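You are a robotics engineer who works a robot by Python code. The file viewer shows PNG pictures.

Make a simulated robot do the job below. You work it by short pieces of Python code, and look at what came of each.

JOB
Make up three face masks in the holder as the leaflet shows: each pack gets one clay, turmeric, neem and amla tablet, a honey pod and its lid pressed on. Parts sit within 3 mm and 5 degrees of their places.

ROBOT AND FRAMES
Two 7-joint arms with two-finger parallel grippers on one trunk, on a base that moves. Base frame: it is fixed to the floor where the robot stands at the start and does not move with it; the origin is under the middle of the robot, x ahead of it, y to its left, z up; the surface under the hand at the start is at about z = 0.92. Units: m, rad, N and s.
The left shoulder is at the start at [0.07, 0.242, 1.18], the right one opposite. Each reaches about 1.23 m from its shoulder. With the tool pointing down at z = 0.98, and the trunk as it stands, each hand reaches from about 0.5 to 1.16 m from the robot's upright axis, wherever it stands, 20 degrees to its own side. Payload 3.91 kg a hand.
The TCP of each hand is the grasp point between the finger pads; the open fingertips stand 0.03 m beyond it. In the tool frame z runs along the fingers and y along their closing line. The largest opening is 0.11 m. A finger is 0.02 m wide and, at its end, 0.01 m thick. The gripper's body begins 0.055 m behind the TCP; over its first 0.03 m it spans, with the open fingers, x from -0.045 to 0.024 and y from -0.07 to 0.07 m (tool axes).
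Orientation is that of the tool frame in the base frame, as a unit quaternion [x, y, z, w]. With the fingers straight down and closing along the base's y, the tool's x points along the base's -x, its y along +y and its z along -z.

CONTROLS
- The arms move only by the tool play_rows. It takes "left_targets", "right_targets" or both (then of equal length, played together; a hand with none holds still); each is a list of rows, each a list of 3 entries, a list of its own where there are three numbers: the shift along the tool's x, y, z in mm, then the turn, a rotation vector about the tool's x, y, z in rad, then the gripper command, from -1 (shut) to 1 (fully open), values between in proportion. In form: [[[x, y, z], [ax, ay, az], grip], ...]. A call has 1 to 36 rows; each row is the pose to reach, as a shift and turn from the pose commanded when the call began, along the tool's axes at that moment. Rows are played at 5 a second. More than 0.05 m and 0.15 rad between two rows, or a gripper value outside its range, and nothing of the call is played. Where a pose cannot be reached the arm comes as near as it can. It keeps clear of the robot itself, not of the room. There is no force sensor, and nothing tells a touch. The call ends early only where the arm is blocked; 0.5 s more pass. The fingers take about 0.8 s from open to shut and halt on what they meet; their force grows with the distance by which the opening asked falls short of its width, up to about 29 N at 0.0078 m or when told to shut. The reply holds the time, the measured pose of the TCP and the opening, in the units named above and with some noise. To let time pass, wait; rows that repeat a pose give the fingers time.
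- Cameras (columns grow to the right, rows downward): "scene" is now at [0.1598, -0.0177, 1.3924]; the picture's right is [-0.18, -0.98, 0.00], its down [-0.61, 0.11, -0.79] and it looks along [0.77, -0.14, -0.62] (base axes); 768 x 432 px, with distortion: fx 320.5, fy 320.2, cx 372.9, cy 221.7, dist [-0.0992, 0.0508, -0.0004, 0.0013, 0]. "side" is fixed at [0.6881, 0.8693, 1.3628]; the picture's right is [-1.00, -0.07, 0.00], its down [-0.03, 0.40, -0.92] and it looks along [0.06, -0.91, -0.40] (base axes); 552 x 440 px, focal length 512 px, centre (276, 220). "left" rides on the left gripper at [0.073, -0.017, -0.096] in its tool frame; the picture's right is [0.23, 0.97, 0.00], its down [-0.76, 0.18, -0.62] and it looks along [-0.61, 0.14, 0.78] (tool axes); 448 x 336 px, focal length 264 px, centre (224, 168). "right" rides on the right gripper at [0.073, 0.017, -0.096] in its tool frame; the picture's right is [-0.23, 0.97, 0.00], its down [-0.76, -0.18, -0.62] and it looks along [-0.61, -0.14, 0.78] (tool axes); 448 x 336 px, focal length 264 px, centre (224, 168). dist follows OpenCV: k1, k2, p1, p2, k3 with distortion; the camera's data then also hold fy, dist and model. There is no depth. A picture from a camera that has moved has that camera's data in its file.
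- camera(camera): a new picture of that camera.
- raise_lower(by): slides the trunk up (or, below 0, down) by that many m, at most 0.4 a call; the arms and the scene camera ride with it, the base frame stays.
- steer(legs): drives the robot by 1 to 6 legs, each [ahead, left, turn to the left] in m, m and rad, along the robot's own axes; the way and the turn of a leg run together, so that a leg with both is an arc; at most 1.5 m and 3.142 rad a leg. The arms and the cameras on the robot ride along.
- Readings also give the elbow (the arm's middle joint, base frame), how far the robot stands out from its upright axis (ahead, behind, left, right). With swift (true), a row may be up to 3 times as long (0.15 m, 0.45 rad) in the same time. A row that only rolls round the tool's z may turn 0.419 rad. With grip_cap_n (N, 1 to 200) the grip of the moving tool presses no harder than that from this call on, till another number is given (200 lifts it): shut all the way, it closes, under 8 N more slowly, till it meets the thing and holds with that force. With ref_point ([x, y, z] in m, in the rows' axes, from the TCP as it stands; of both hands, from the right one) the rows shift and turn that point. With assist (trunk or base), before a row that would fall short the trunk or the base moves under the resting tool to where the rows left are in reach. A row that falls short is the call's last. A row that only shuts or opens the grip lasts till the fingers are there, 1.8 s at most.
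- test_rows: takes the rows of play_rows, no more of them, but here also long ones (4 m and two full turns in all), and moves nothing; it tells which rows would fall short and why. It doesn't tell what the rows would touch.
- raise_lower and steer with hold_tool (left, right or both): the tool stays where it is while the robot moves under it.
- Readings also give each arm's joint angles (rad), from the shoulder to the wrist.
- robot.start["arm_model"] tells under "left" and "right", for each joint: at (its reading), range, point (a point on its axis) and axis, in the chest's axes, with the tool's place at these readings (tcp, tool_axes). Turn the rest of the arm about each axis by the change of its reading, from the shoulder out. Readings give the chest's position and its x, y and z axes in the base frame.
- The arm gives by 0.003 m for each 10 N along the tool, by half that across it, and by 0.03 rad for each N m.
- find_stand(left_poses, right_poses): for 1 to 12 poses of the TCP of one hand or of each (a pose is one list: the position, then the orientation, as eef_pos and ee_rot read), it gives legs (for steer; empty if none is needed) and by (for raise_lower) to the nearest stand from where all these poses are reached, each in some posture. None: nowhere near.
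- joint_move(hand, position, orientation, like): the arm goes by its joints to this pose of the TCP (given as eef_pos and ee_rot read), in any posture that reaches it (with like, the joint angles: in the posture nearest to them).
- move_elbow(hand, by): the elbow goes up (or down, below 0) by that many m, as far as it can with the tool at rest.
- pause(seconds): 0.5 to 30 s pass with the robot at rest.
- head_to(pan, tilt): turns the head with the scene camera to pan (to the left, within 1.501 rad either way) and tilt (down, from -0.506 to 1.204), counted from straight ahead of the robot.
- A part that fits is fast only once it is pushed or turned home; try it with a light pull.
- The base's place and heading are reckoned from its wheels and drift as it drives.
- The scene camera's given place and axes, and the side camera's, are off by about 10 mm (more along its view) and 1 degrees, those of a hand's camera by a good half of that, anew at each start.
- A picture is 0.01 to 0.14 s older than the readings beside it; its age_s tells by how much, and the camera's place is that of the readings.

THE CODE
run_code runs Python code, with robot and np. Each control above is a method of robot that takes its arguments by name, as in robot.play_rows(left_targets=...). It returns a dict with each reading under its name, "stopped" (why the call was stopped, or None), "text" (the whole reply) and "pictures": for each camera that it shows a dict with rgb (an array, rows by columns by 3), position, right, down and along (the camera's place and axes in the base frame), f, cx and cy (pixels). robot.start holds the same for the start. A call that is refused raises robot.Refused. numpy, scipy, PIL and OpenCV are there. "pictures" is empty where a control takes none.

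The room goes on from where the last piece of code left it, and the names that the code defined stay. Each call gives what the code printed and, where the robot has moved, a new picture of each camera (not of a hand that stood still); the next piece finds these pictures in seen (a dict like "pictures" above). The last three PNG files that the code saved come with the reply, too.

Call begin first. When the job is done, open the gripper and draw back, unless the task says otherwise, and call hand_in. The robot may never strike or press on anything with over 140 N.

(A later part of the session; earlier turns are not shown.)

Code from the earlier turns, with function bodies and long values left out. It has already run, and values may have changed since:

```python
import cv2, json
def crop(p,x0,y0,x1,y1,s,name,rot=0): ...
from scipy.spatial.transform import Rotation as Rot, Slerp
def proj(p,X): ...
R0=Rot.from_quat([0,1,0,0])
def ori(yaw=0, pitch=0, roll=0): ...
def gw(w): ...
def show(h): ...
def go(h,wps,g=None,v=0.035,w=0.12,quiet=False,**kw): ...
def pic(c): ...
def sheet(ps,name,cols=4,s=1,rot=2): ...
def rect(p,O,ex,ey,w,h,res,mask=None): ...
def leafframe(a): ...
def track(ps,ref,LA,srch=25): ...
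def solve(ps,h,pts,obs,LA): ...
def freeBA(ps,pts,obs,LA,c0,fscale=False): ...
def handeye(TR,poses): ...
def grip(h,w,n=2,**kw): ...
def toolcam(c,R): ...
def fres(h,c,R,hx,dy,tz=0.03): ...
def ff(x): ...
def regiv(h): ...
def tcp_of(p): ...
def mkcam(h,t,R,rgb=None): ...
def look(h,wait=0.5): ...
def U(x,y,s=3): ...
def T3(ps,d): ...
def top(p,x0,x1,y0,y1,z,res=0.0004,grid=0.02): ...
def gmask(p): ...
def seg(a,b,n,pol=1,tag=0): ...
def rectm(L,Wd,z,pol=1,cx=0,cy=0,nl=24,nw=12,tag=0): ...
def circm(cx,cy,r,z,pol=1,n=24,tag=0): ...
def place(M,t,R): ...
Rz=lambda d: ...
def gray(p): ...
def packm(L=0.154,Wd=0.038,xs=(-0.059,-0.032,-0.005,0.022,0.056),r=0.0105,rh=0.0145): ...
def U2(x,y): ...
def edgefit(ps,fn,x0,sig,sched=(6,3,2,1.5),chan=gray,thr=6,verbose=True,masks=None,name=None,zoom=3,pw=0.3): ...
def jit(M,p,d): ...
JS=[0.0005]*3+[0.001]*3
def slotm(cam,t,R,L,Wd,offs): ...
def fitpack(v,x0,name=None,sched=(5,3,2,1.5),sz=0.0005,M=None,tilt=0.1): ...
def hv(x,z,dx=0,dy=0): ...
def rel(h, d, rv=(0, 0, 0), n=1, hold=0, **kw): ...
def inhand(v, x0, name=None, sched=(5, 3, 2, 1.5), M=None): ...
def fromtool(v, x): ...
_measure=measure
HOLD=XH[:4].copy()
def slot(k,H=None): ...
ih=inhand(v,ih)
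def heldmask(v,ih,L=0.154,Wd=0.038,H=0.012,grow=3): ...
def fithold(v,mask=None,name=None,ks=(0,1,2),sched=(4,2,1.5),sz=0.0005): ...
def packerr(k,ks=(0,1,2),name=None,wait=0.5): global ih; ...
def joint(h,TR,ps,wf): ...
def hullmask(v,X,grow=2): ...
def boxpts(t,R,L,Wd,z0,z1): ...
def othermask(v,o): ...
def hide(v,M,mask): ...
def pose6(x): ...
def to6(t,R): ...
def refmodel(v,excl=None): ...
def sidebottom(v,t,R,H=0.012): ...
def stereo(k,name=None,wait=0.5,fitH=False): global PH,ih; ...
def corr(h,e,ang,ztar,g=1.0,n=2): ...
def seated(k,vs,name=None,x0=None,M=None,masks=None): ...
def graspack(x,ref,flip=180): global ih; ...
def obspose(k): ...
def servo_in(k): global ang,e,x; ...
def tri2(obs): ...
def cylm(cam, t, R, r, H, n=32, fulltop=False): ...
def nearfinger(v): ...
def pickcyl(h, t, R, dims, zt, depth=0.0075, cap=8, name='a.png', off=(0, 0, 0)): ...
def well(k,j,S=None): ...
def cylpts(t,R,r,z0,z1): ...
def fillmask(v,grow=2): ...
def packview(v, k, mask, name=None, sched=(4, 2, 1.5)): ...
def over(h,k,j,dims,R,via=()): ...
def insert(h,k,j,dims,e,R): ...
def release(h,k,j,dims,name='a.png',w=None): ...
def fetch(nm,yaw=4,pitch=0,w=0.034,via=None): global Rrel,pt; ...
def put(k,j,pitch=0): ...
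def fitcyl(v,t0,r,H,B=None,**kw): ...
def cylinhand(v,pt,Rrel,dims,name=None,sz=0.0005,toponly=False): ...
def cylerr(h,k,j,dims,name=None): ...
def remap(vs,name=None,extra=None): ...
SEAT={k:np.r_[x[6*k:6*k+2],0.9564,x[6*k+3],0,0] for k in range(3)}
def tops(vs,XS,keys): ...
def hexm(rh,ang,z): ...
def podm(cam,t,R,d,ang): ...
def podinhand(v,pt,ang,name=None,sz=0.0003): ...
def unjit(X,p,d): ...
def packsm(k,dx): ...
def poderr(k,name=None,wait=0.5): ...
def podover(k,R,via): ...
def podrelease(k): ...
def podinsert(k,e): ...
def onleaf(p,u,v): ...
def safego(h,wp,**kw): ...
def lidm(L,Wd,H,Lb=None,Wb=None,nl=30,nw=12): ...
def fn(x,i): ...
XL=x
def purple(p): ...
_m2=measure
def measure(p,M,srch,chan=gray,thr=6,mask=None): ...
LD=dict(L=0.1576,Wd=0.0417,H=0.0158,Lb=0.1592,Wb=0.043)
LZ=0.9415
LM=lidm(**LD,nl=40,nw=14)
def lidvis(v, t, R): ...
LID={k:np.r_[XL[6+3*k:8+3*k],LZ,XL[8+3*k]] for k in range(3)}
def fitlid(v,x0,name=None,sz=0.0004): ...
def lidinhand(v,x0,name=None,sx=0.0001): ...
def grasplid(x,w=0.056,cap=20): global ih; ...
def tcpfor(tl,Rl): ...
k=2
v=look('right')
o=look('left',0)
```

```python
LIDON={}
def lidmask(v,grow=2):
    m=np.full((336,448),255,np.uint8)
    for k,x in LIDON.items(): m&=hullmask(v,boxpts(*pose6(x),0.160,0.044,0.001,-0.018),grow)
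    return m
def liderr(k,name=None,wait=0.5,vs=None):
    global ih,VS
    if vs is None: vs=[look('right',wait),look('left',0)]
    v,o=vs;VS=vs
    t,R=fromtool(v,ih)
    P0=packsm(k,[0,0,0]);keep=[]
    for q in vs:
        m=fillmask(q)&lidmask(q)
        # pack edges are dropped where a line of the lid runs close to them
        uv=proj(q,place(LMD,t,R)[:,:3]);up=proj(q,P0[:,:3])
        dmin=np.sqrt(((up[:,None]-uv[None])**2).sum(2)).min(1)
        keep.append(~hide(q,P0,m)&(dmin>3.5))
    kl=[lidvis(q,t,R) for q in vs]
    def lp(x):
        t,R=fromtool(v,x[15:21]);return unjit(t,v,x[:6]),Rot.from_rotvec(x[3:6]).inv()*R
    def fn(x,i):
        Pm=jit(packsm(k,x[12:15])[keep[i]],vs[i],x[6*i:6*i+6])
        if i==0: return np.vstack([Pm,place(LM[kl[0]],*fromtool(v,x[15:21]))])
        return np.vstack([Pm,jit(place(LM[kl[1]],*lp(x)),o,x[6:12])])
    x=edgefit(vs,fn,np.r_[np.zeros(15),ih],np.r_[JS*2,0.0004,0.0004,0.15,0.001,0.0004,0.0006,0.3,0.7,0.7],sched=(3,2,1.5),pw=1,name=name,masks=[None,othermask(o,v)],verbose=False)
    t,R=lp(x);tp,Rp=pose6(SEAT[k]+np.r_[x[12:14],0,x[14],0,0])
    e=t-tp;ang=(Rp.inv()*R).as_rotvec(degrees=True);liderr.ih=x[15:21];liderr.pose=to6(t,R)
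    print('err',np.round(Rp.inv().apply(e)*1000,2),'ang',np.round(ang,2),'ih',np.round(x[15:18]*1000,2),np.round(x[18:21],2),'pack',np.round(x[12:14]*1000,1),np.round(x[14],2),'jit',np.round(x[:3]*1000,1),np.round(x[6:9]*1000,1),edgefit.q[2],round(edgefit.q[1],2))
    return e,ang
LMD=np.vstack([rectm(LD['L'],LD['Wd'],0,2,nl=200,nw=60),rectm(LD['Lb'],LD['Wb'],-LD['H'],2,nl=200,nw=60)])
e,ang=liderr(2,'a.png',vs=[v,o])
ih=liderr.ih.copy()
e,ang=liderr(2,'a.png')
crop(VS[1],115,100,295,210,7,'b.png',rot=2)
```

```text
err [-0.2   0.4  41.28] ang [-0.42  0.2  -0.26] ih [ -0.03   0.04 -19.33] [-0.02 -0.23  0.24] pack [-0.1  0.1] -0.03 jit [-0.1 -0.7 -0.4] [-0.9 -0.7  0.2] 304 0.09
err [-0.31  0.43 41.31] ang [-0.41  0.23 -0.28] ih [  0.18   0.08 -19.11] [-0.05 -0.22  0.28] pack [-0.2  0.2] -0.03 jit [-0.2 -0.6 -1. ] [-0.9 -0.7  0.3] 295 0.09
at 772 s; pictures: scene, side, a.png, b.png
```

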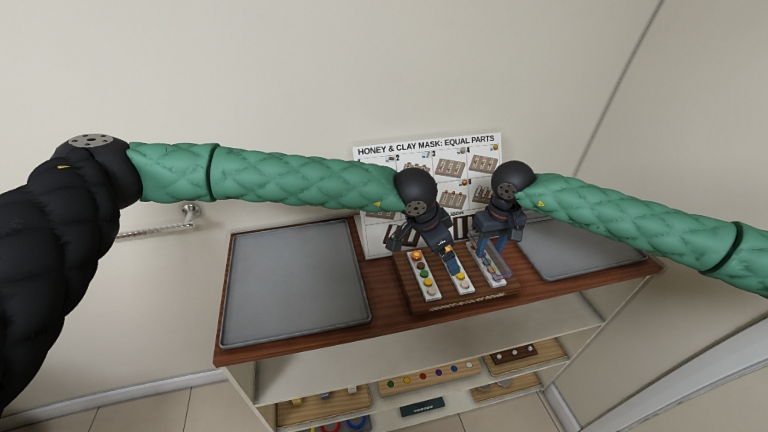

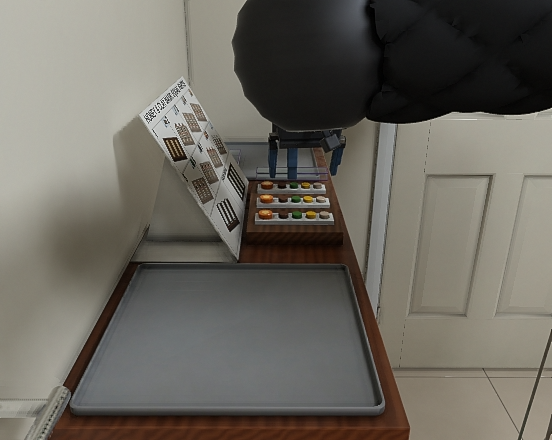

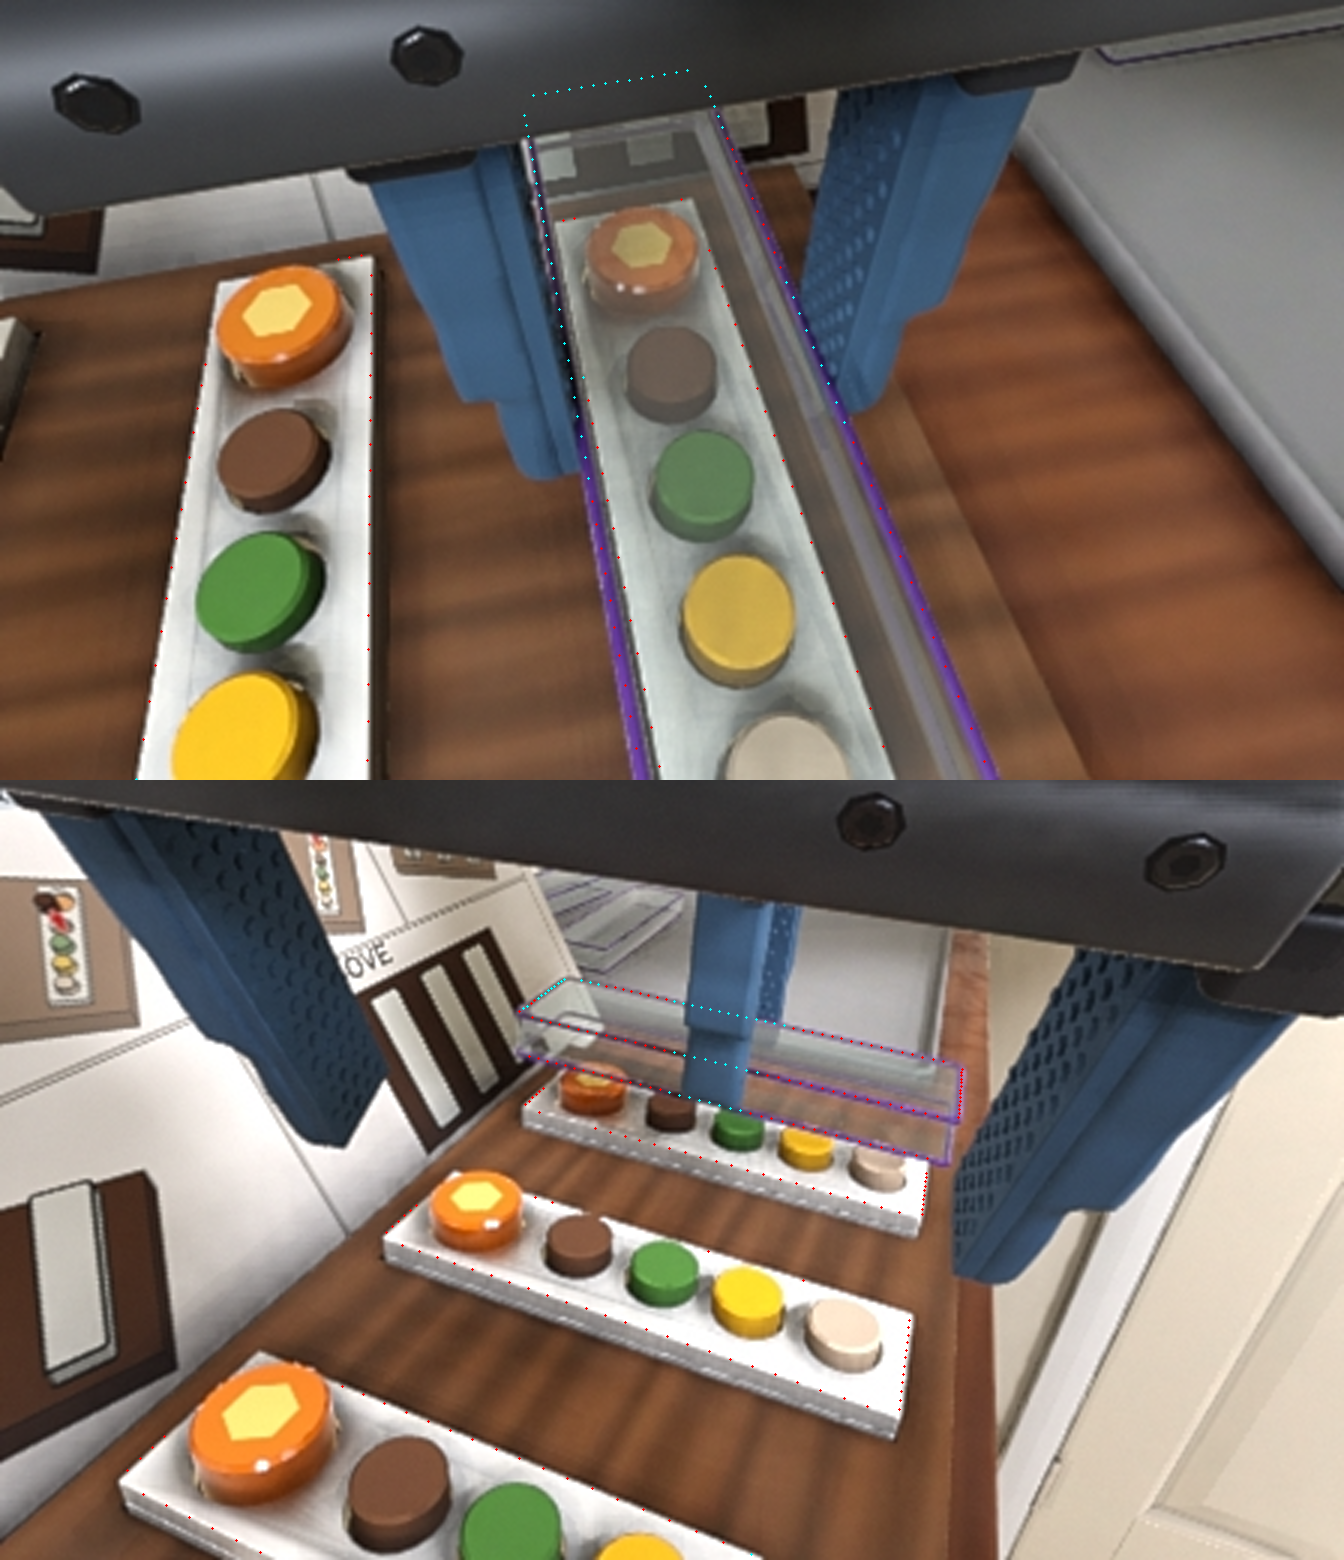

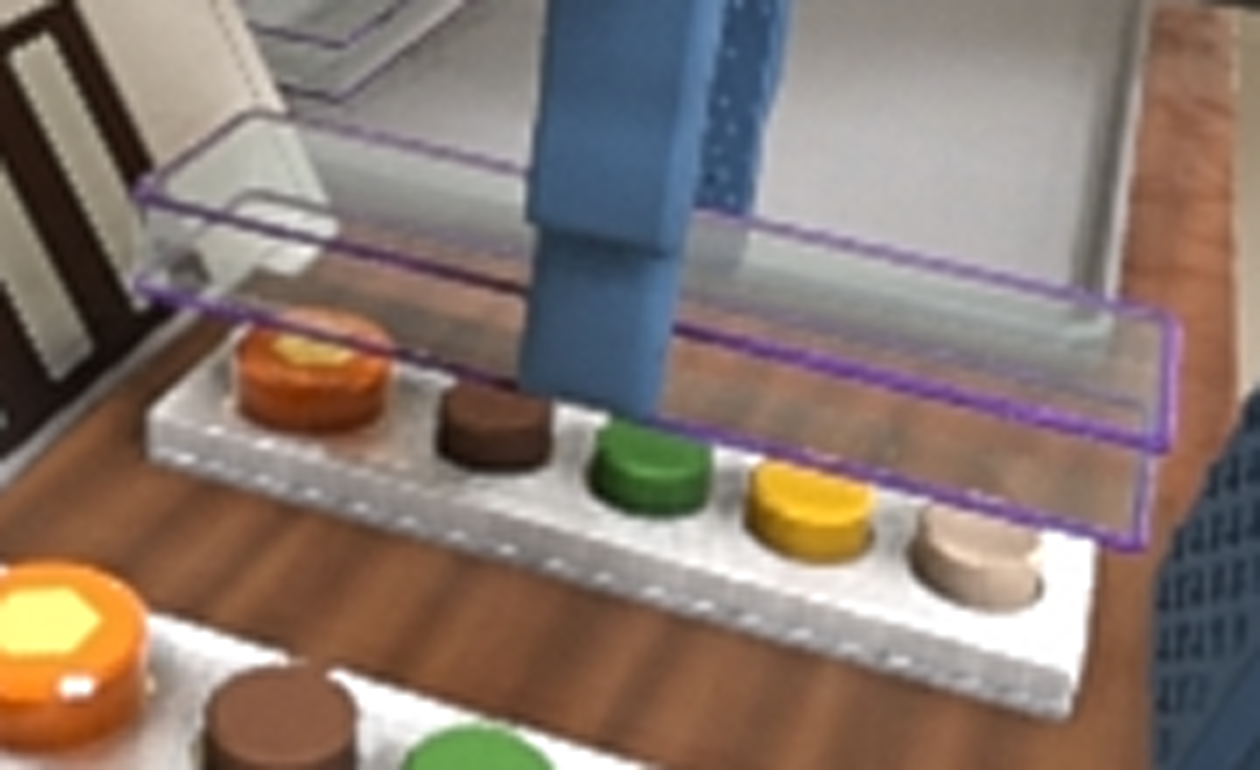

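```python
def lidservo(k,zt=0.0197):
    global e,ang
    corr('right',e,ang,0.026,n=3);e,ang=liderr(k)
    corr('right',e,ang,zt+0.0005,0.7);e,ang=liderr(k)
    for it in range(10):
        eh=Rz(HOLD[3]).inv().apply(e)
        if abs(eh[0])<0.0003 and abs(eh[1])<0.0003 and abs(ang[2])<0.15 and e[2]<zt+0.0008 and abs(ang[1])<0.35 and abs(ang[0])<0.6: return True
        corr('right',e,ang*[abs(ang[0])>0.4,abs(ang[1])>0.25,abs(ang[2])>0.12],e[2]-0.5*(e[2]-zt),0.7,1);e,ang=liderr(k)
    return False
print(lidservo(2))
crop(VS[1],115,90,295,200,7,'b.png',rot=2);crop(VS[0],100,0,340,230,4,'a.png',rot=2)
```

```text
err [-1.26  0.11 26.63] ang [-0.44 -0.14  0.19] ih [ -0.17   0.08 -19.11] [-0.06 -0.29  0.28] pack [-0.   0.2] -0.02 jit [-0.  -0.6 -0.9] [-0.9 -0.7  0.2] 287 0.11
err [ 0.42  0.09 20.2 ] ang [-0.23 -0.21  0.15] ih [  0.05   0.07 -19.27] [-0.06 -0.64  0.32] pack [-0.  0.] -0.04 jit [-0.1 -0.2 -0.5] [-1.  -0.7  0.3] 280 0.1
err [-0.38 -0.52 19.33] ang [-0.23 -0.23  0.24] ih [  0.01   0.1  -19.14] [-0.04 -0.66  0.21] pack [-0.   0.2] -0.05 jit [-0.1 -0.5 -1. ] [-0.9 -0.6  0.3] 255 0.1
err [ 0.38 -0.21 20.22] ang [-0.06 -0.24 -0.24] ih [ -0.23   0.1  -19.07] [-0.04 -0.55  0.25] pack [-0.   0.1] -0.03 jit [ 0.  -0.1 -0.9] [-1.1 -0.7  0.4] 274 0.1
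err [ 0.55 -0.18 20.35] ang [-0.05 -0.16  0.24] ih [ -0.18   0.1  -19.12] [-0.05 -0.61  0.29] pack [-0.   0.1] -0.03 jit [ 0.  -0.6 -1. ] [-1.  -0.7  0.3] 268 0.1
err [-0.4   0.16 19.5 ] ang [-0.14 -0.15 -0.21] ih [ -0.1    0.08 -19.3 ] [-0.03 -0.72  0.15] pack [0. 0.] 0.0 jit [-0.  -0.7 -0.6] [-1.  -0.7  0.3] 271 0.1
err [-0.38  0.17 19.53] ang [-0.14 -0.14 -0.21] ih [ -0.08   0.08 -19.29] [-0.03 -0.72  0.16] pack [0. 0.] 0.0 jit [-0.  -0.7 -0.6] [-1.  -0.8  0.3] 267 0.09
err [-0.07  0.31 19.7 ] ang [-0.1  -0.05  0.27] ih [ -0.04   0.08 -19.32] [-0.04 -0.68  0.27] pack [0. 0.] -0.02 jit [-0.  -0.6 -0.7] [-1.  -0.8  0.3] 277 0.11
err [-0.06 -0.57 19.84] ang [-0.08 -0.05  0.31] ih [  0.01   0.07 -19.3 ] [-0.04 -0.66  0.24] pack [0. 0.] -0.04 jit [-0.1 -0.5 -0.4] [-0.9 -0.7  0.3] 259 0.09
err [ 0.49  0.59 18.92] ang [-0.3   0.13 -0.23] ih [ -0.12   0.1  -19.07] [-0.04 -0.56  0.21] pack [-0.   0.1] -0.04 jit [-0.2  0.6 -0.6] [-1.  -0.7  0.4] 265 0.09
err [ 0.57  0.71 18.82] ang [-0.31  0.16 -0.24] ih [ -0.1    0.1  -19.06] [-0.05 -0.58  0.23] pack [-0.1  0.1] -0.04 jit [-0.2  0.6 -0.6] [-1.  -0.6  0.4] 266 0.09
err [-0.74 -0.04 19.95] ang [-0.33  0.21 -0.3 ] ih [  0.02   0.09 -19.17] [-0.05 -0.61  0.24] pack [-0.   0.1] -0.03 jit [-0.1  0.1 -0.6] [-0.7 -0.7  0.4] 260 0.09
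False
at 785 s; pictures: scene, right, side, b.png, a.png
```

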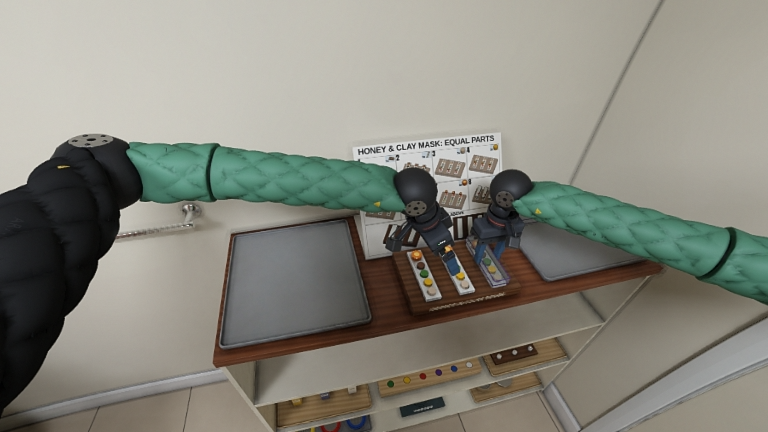

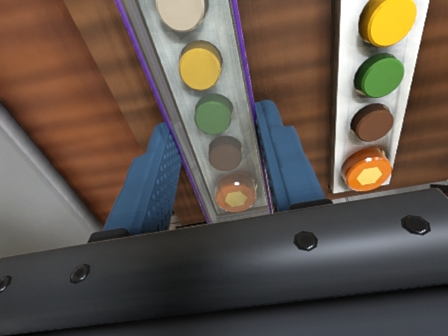

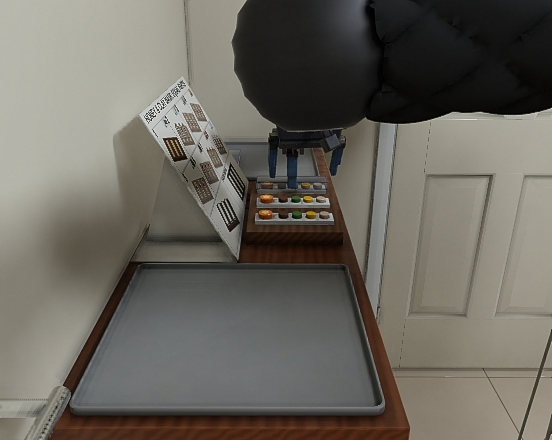

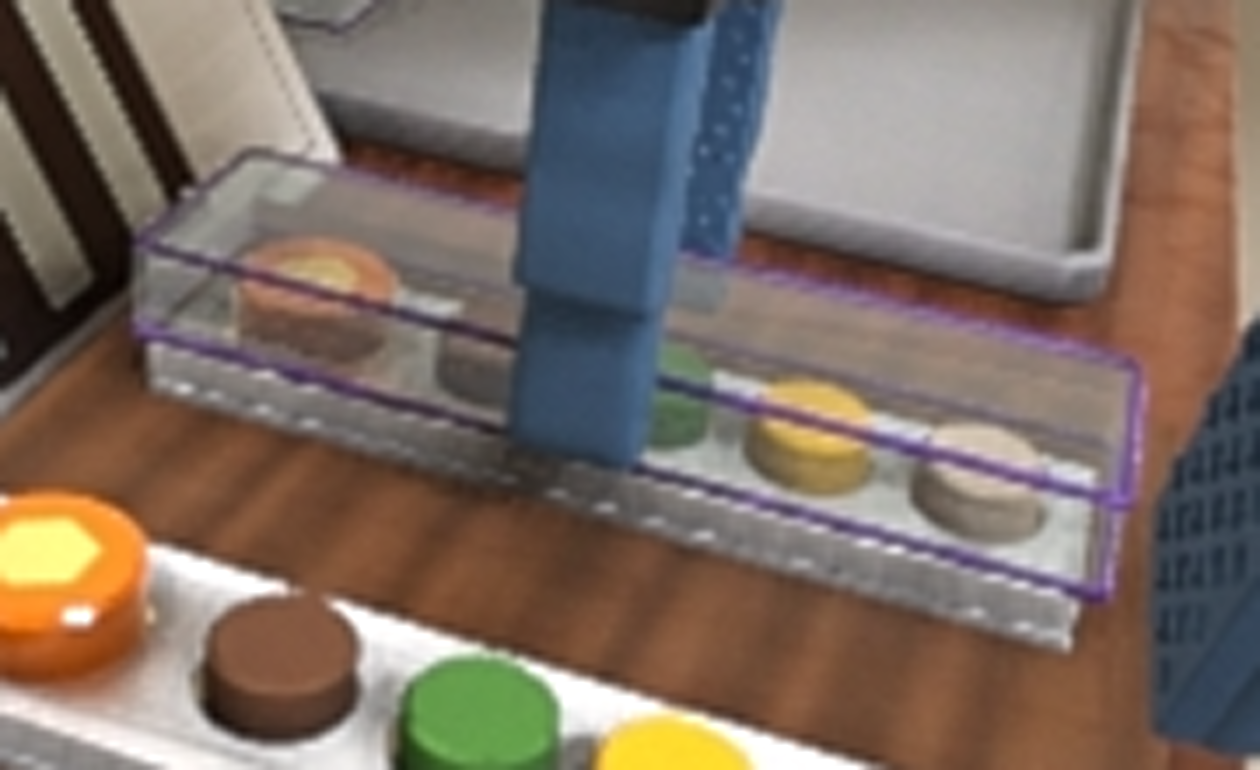

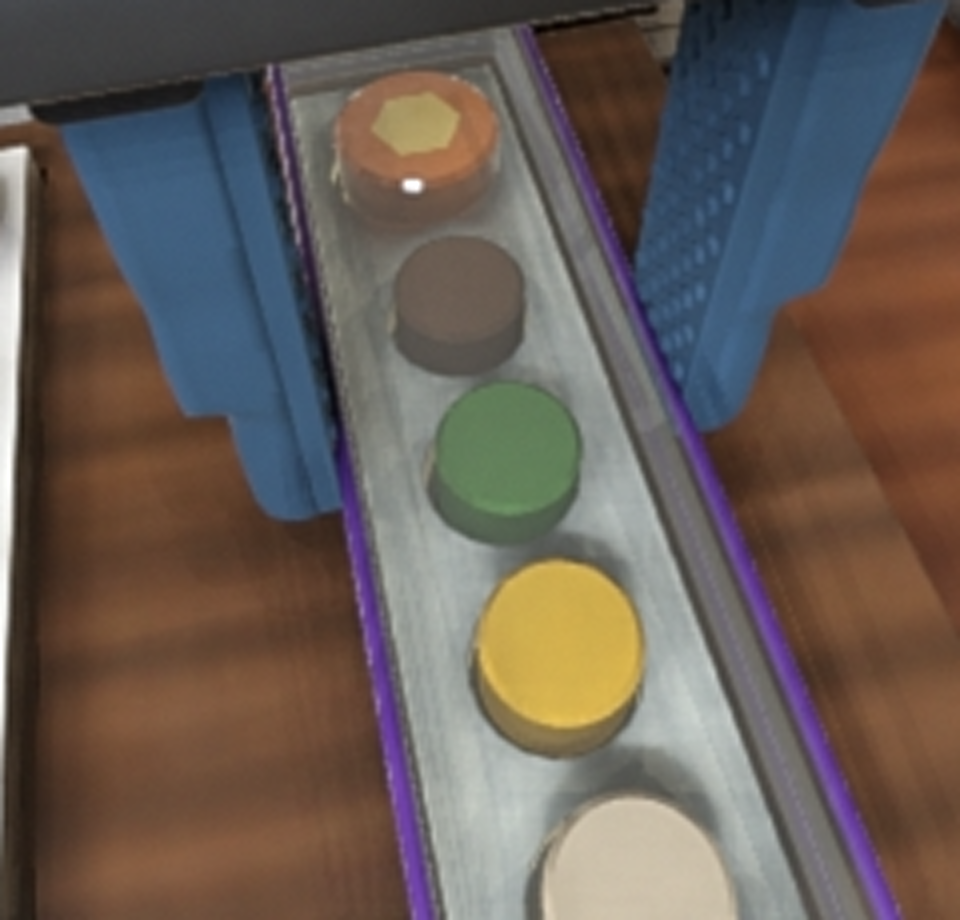

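```python
def step(k,dz,g=0.5,ga=0.4,dxy=(0,0)):
    global e,ang
    d=-np.array(e)*g;d[2]=-dz;d[:2]+=dxy
    rel('right',d,-Rz(HOLD[3]).apply(ang*[0,0,abs(ang[2])>0.15])*ga,n=1)
    e,ang=liderr(k);print('   tcp z',round(VS[0]['t'][2],4),'w',round(VS[0]['w'],4))
for i in range(3): step(2,0.001)
crop(VS[1],115,90,295,200,7,'b.png',rot=2);crop(VS[0],100,0,340,230,4,'a.png',rot=2)
```

```text
err [ 0.07 -0.79 19.25] ang [-0.29  0.24  0.22] ih [ -0.42   0.11 -19.08] [-0.05 -0.58  0.25] pack [0.  0.2] -0.02 jit [ 0.1  0.3 -0.8] [-1.  -0.7  0.3] 271 0.11
   tcp z 0.9939 w 0.0425
err [-0.32 -0.59 17.95] ang [-0.45  0.26  0.2 ] ih [ -0.65   0.07 -19.35] [-0.06 -0.8   0.25] pack [-0.   0.1] -0.04 jit [ 0.3 -0.6 -0. ] [-1.1 -0.7  0.3] 263 0.1
   tcp z 0.9937 w 0.0425
err [-0.35 -0.45 17.08] ang [-0.45  0.24  0.18] ih [ -0.2    0.08 -19.31] [-0.05 -0.78  0.28] pack [-0.   0.1] -0.03 jit [ 0.1 -0.8 -0.6] [-1.  -0.8  0.3] 261 0.11
   tcp z 0.9922 w 0.0425
at 788 s; pictures: scene, side, b.png, a.png
```

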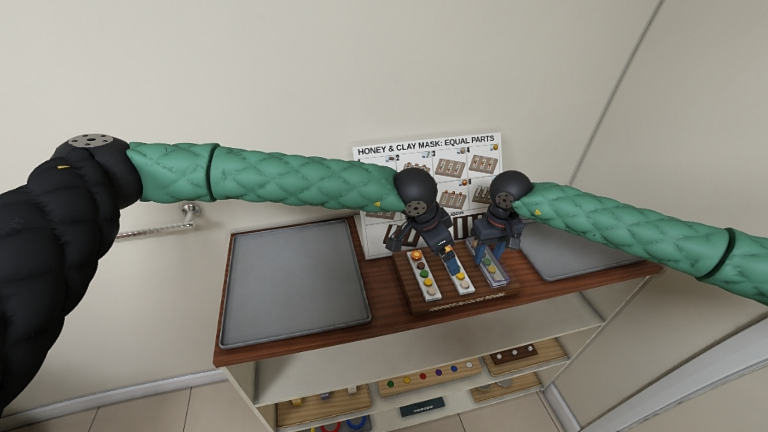

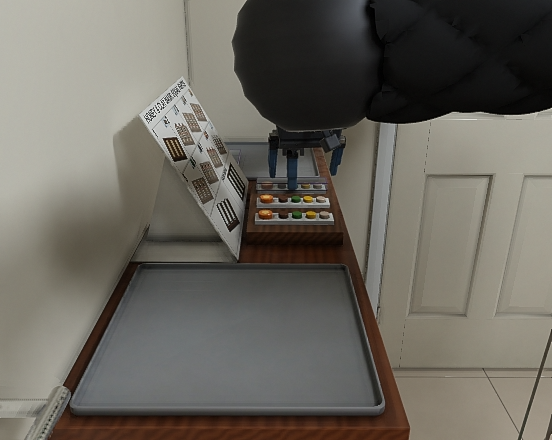

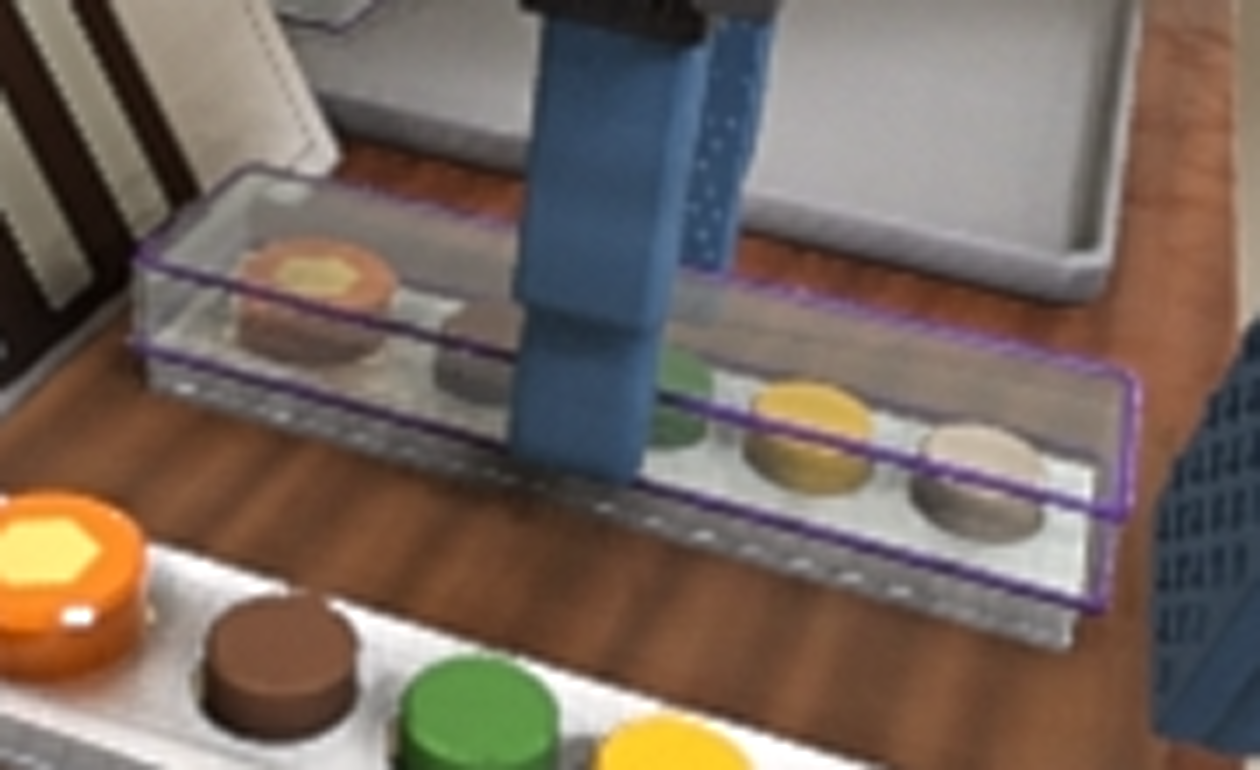

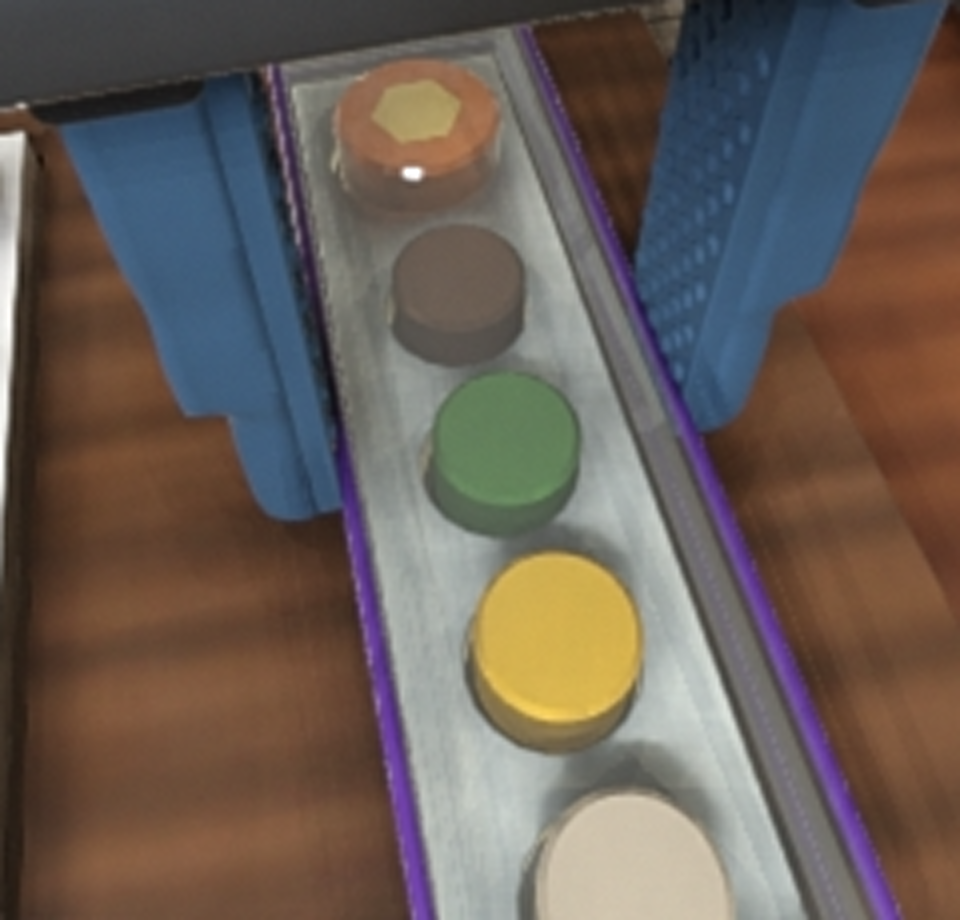

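```python
for i in range(3): step(2,0.001,g=0.4,ga=0.2)
crop(VS[1],115,90,295,200,7,'b.png',rot=2);crop(VS[0],100,0,340,230,4,'a.png',rot=2)
```

```text
err [-0.24 -0.33 16.24] ang [-0.4   0.21  0.2 ] ih [  0.16   0.09 -19.22] [-0.05 -0.68  0.23] pack [-0.   0.2] -0.01 jit [-0.1 -0.  -0.6] [-0.9 -0.7  0.4] 257 0.11
   tcp z 0.9913 w 0.0425
err [ 0.2  -0.31 15.35] ang [-0.3   0.16  0.21] ih [ -0.18   0.11 -19.06] [-0.03 -0.65  0.2 ] pack [-0.   0.3] -0.01 jit [ 0.  -0.7 -1.3] [-1.  -0.7  0.4] 253 0.12
   tcp z 0.9896 w 0.0425
err [ 0.13  0.34 14.66] ang [-0.38 -0.01 -0.04] ih [ -0.44   0.09 -19.19] [-0.03 -0.65  0.19] pack [-0.  0.] -0.05 jit [ 0.1 -0.2 -0.4] [-1.1 -0.7  0.3] 273 0.1
   tcp z 0.9898 w 0.0425
at 791 s; pictures: scene, side, b.png, a.png
```

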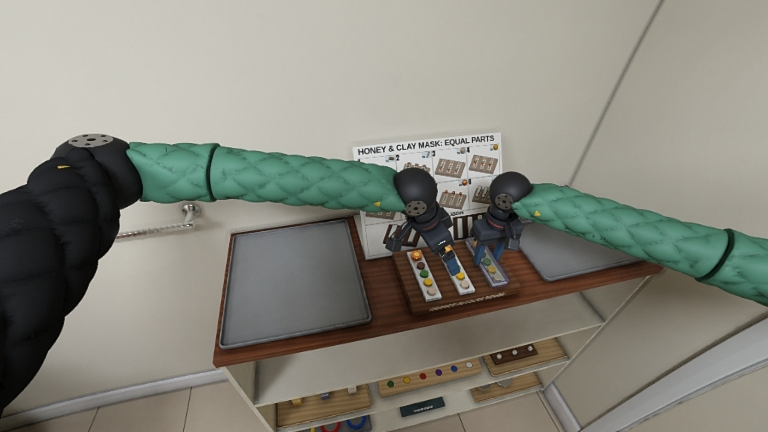

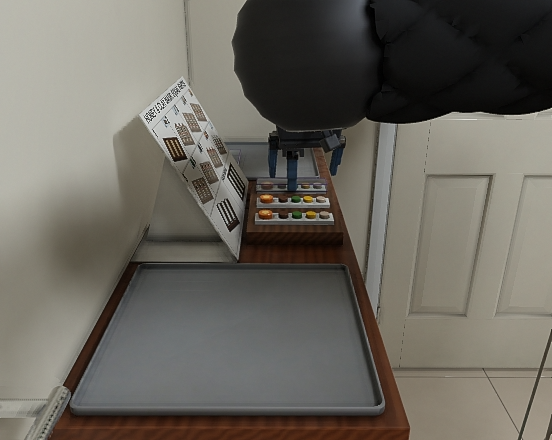

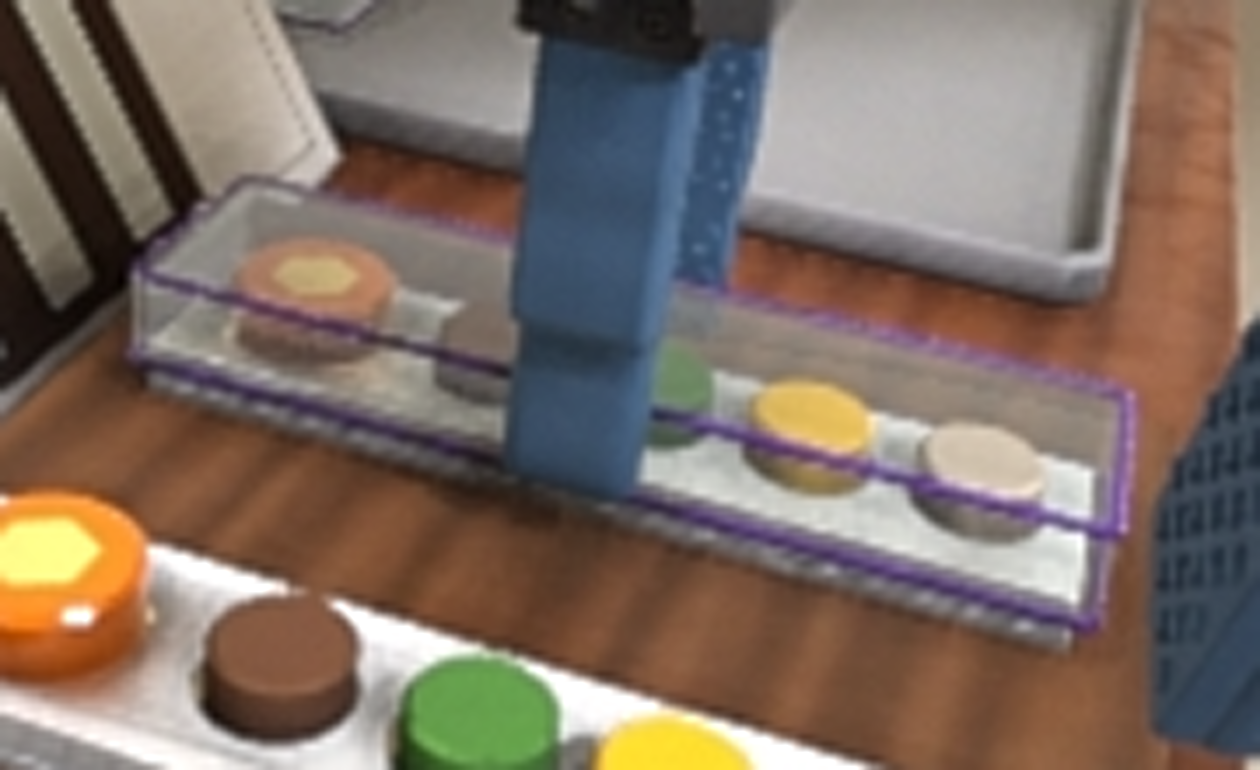

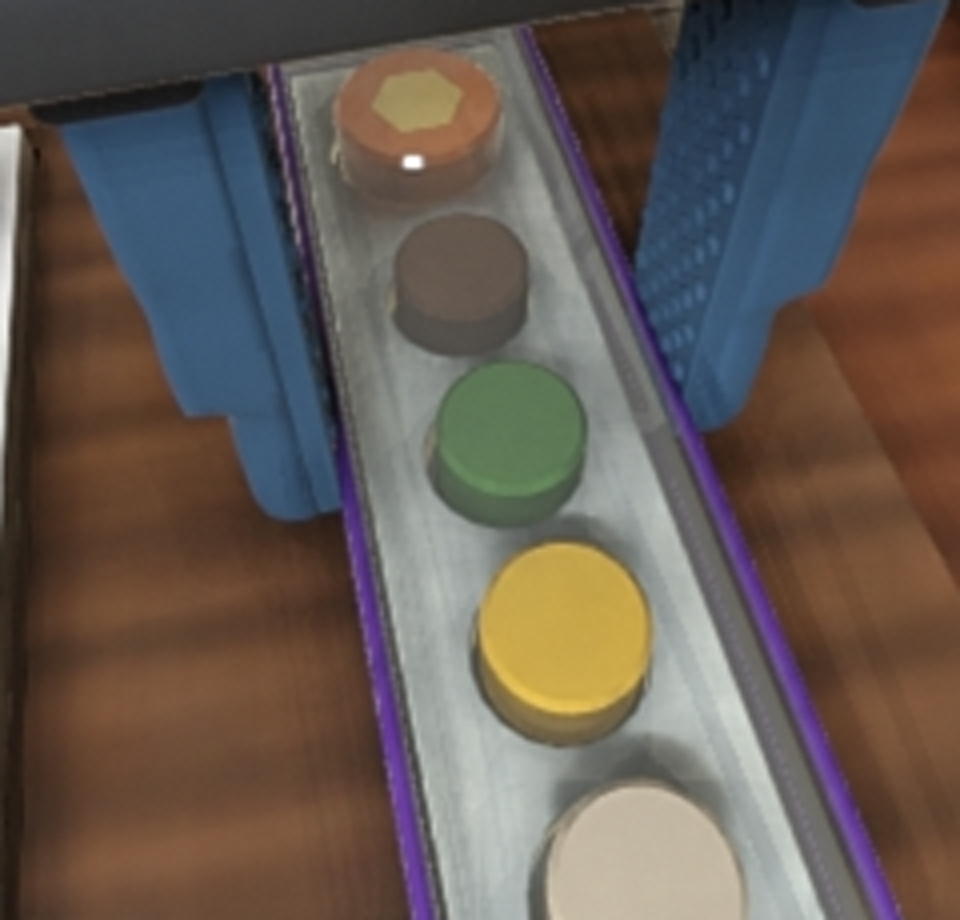

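```python
for i in range(5): step(2,0.001,g=0.0,ga=0.0)
crop(VS[1],115,90,295,200,7,'b.png',rot=2);crop(VS[0],100,0,340,230,4,'a.png',rot=2)
```

```text
err [-0.13  0.54 12.82] ang [-0.29 -0.09  0.  ] ih [  0.16   0.11 -19.04] [-0.03 -0.57  0.24] pack [ 0. -0.] -0.01 jit [-0.  -0.7 -0.9] [-0.8 -0.7  0.4] 249 0.11
   tcp z 0.9874 w 0.0425
err [ 0.29  0.61 11.95] ang [-0.31 -0.03 -0.06] ih [ -0.14   0.1  -19.12] [-0.05 -0.6   0.26] pack [ 0. -0.] -0.02 jit [ 0.  -0.2 -0.6] [-1.  -0.6  0.4] 275 0.11
   tcp z 0.9869 w 0.0425
err [ 0.93  0.19 12.82] ang [-0.42  0.01 -0.11] ih [  0.09   0.09 -19.06] [-0.03 -0.52  0.19] pack [-0.  0.] -0.01 jit [-0.  -0.  -0.6] [-0.9 -0.7  0.4] 273 0.1
   tcp z 0.9877 w 0.0425
err [ 0.89  0.18 12.81] ang [-0.4   0.01 -0.11] ih [  0.03   0.09 -19.05] [-0.04 -0.52  0.18] pack [-0.  0.] -0.01 jit [-0.  -0.  -0.6] [-0.9 -0.7  0.4] 263 0.09
   tcp z 0.9876 w 0.0425
err [ 0.92  0.19 12.82] ang [-0.39  0.01 -0.1 ] ih [  0.05   0.1  -19.05] [-0.03 -0.51  0.18] pack [-0.  0.] -0.0 jit [-0.  -0.  -0.6] [-0.9 -0.7  0.4] 267 0.09
   tcp z 0.9876 w 0.0425
at 795 s; pictures: scene, side, b.png, a.png
```

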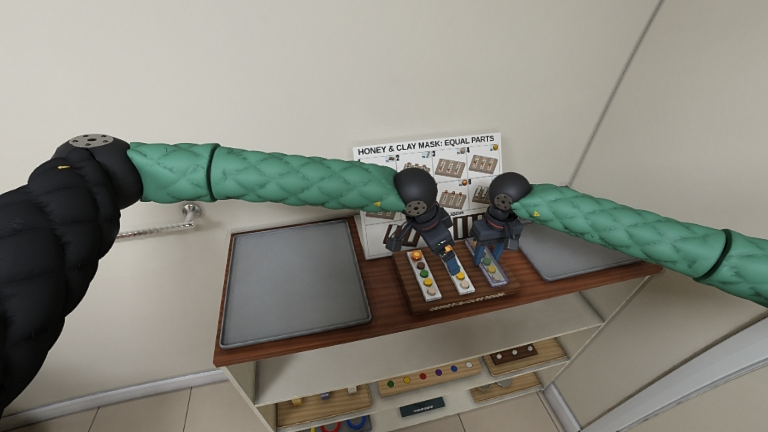

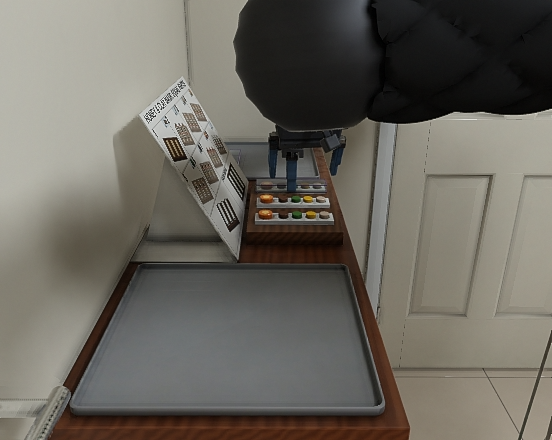

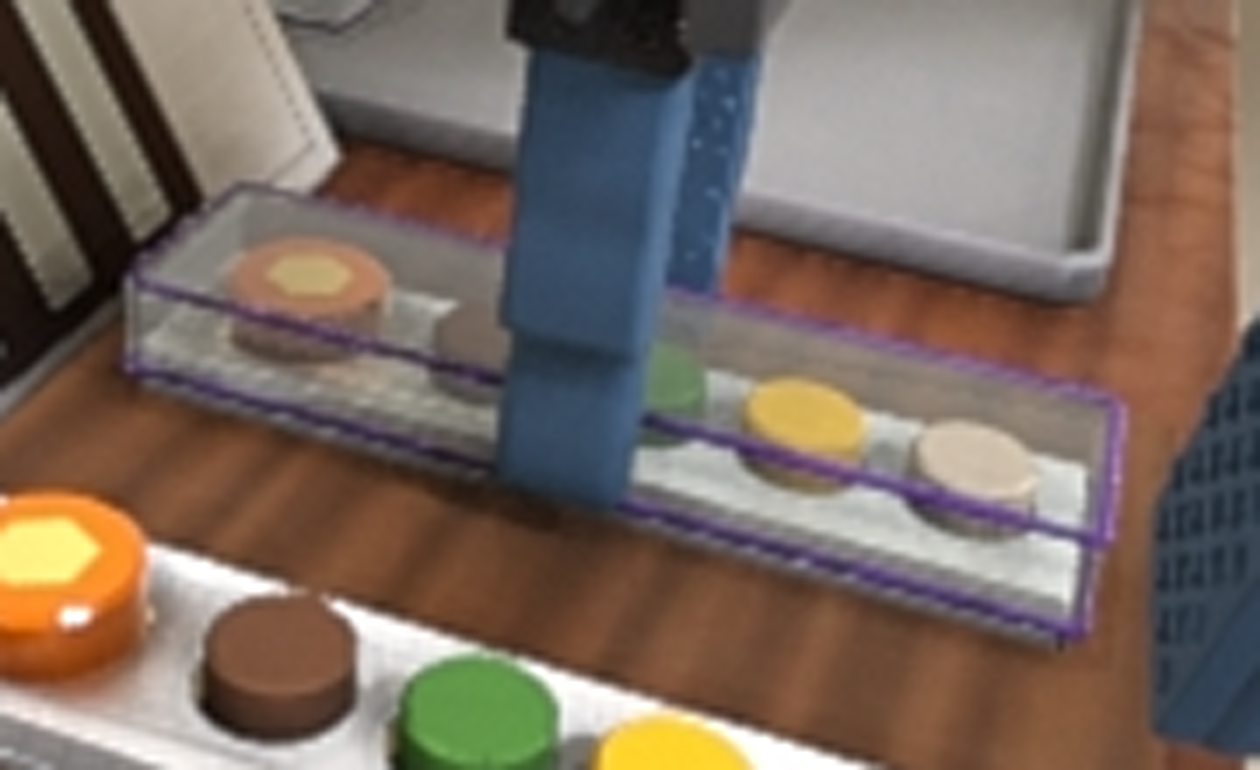

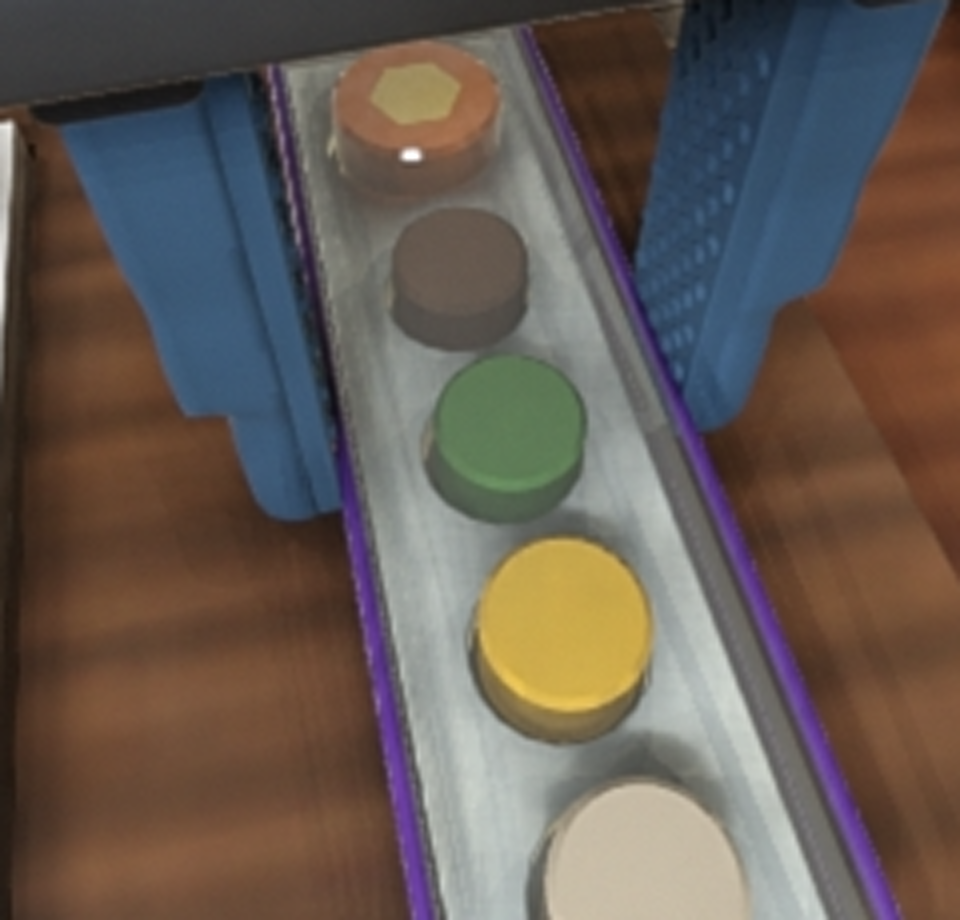

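```python
step(2,0.003,g=0.0,ga=0.0)
A0=VS
step(2,-0.005,g=0.0,ga=0.0)
A1=VS
step(2,-0.003,g=0.0,ga=0.0)
A2=VS
def cr(p,x0,y0,x1,y1,s): return cv2.resize(p['rgb'][y0:y1,x0:x1],None,fx=s,fy=s,interpolation=cv2.INTER_CUBIC)
sheet([cr(a[1],115,100,295,175,7) for a in (A0,A1,A2)],'b.png',cols=1)
```

```text
err [ 0.87  0.2  12.75] ang [-0.41 -0.07 -0.09] ih [  0.07   0.11 -19.03] [-0.02 -0.51  0.19] pack [-0.  0.] -0.01 jit [-0.  -0.  -0.6] [-0.9 -0.7  0.4] 269 0.09
   tcp z 0.9876 w 0.0425
err [ 0.73  0.21 12.85] ang [-0.4  -0.06 -0.09] ih [ -0.     0.1  -19.04] [-0.03 -0.5   0.21] pack [-0.   0.1] -0.01 jit [-0.   0.  -0.6] [-0.9 -0.7  0.4] 263 0.1
   tcp z 0.9877 w 0.0425
err [-0.18  0.17 14.03] ang [-0.36  0.01 -0.1 ] ih [  0.2    0.08 -19.27] [-0.04 -0.67  0.28] pack [-0.   0.3] -0.04 jit [-0.  -0.2 -0.3] [-0.8 -0.8  0.3] 250 0.1
   tcp z 0.9894 w 0.0425
at 798 s; pictures: scene, side, b.png
```

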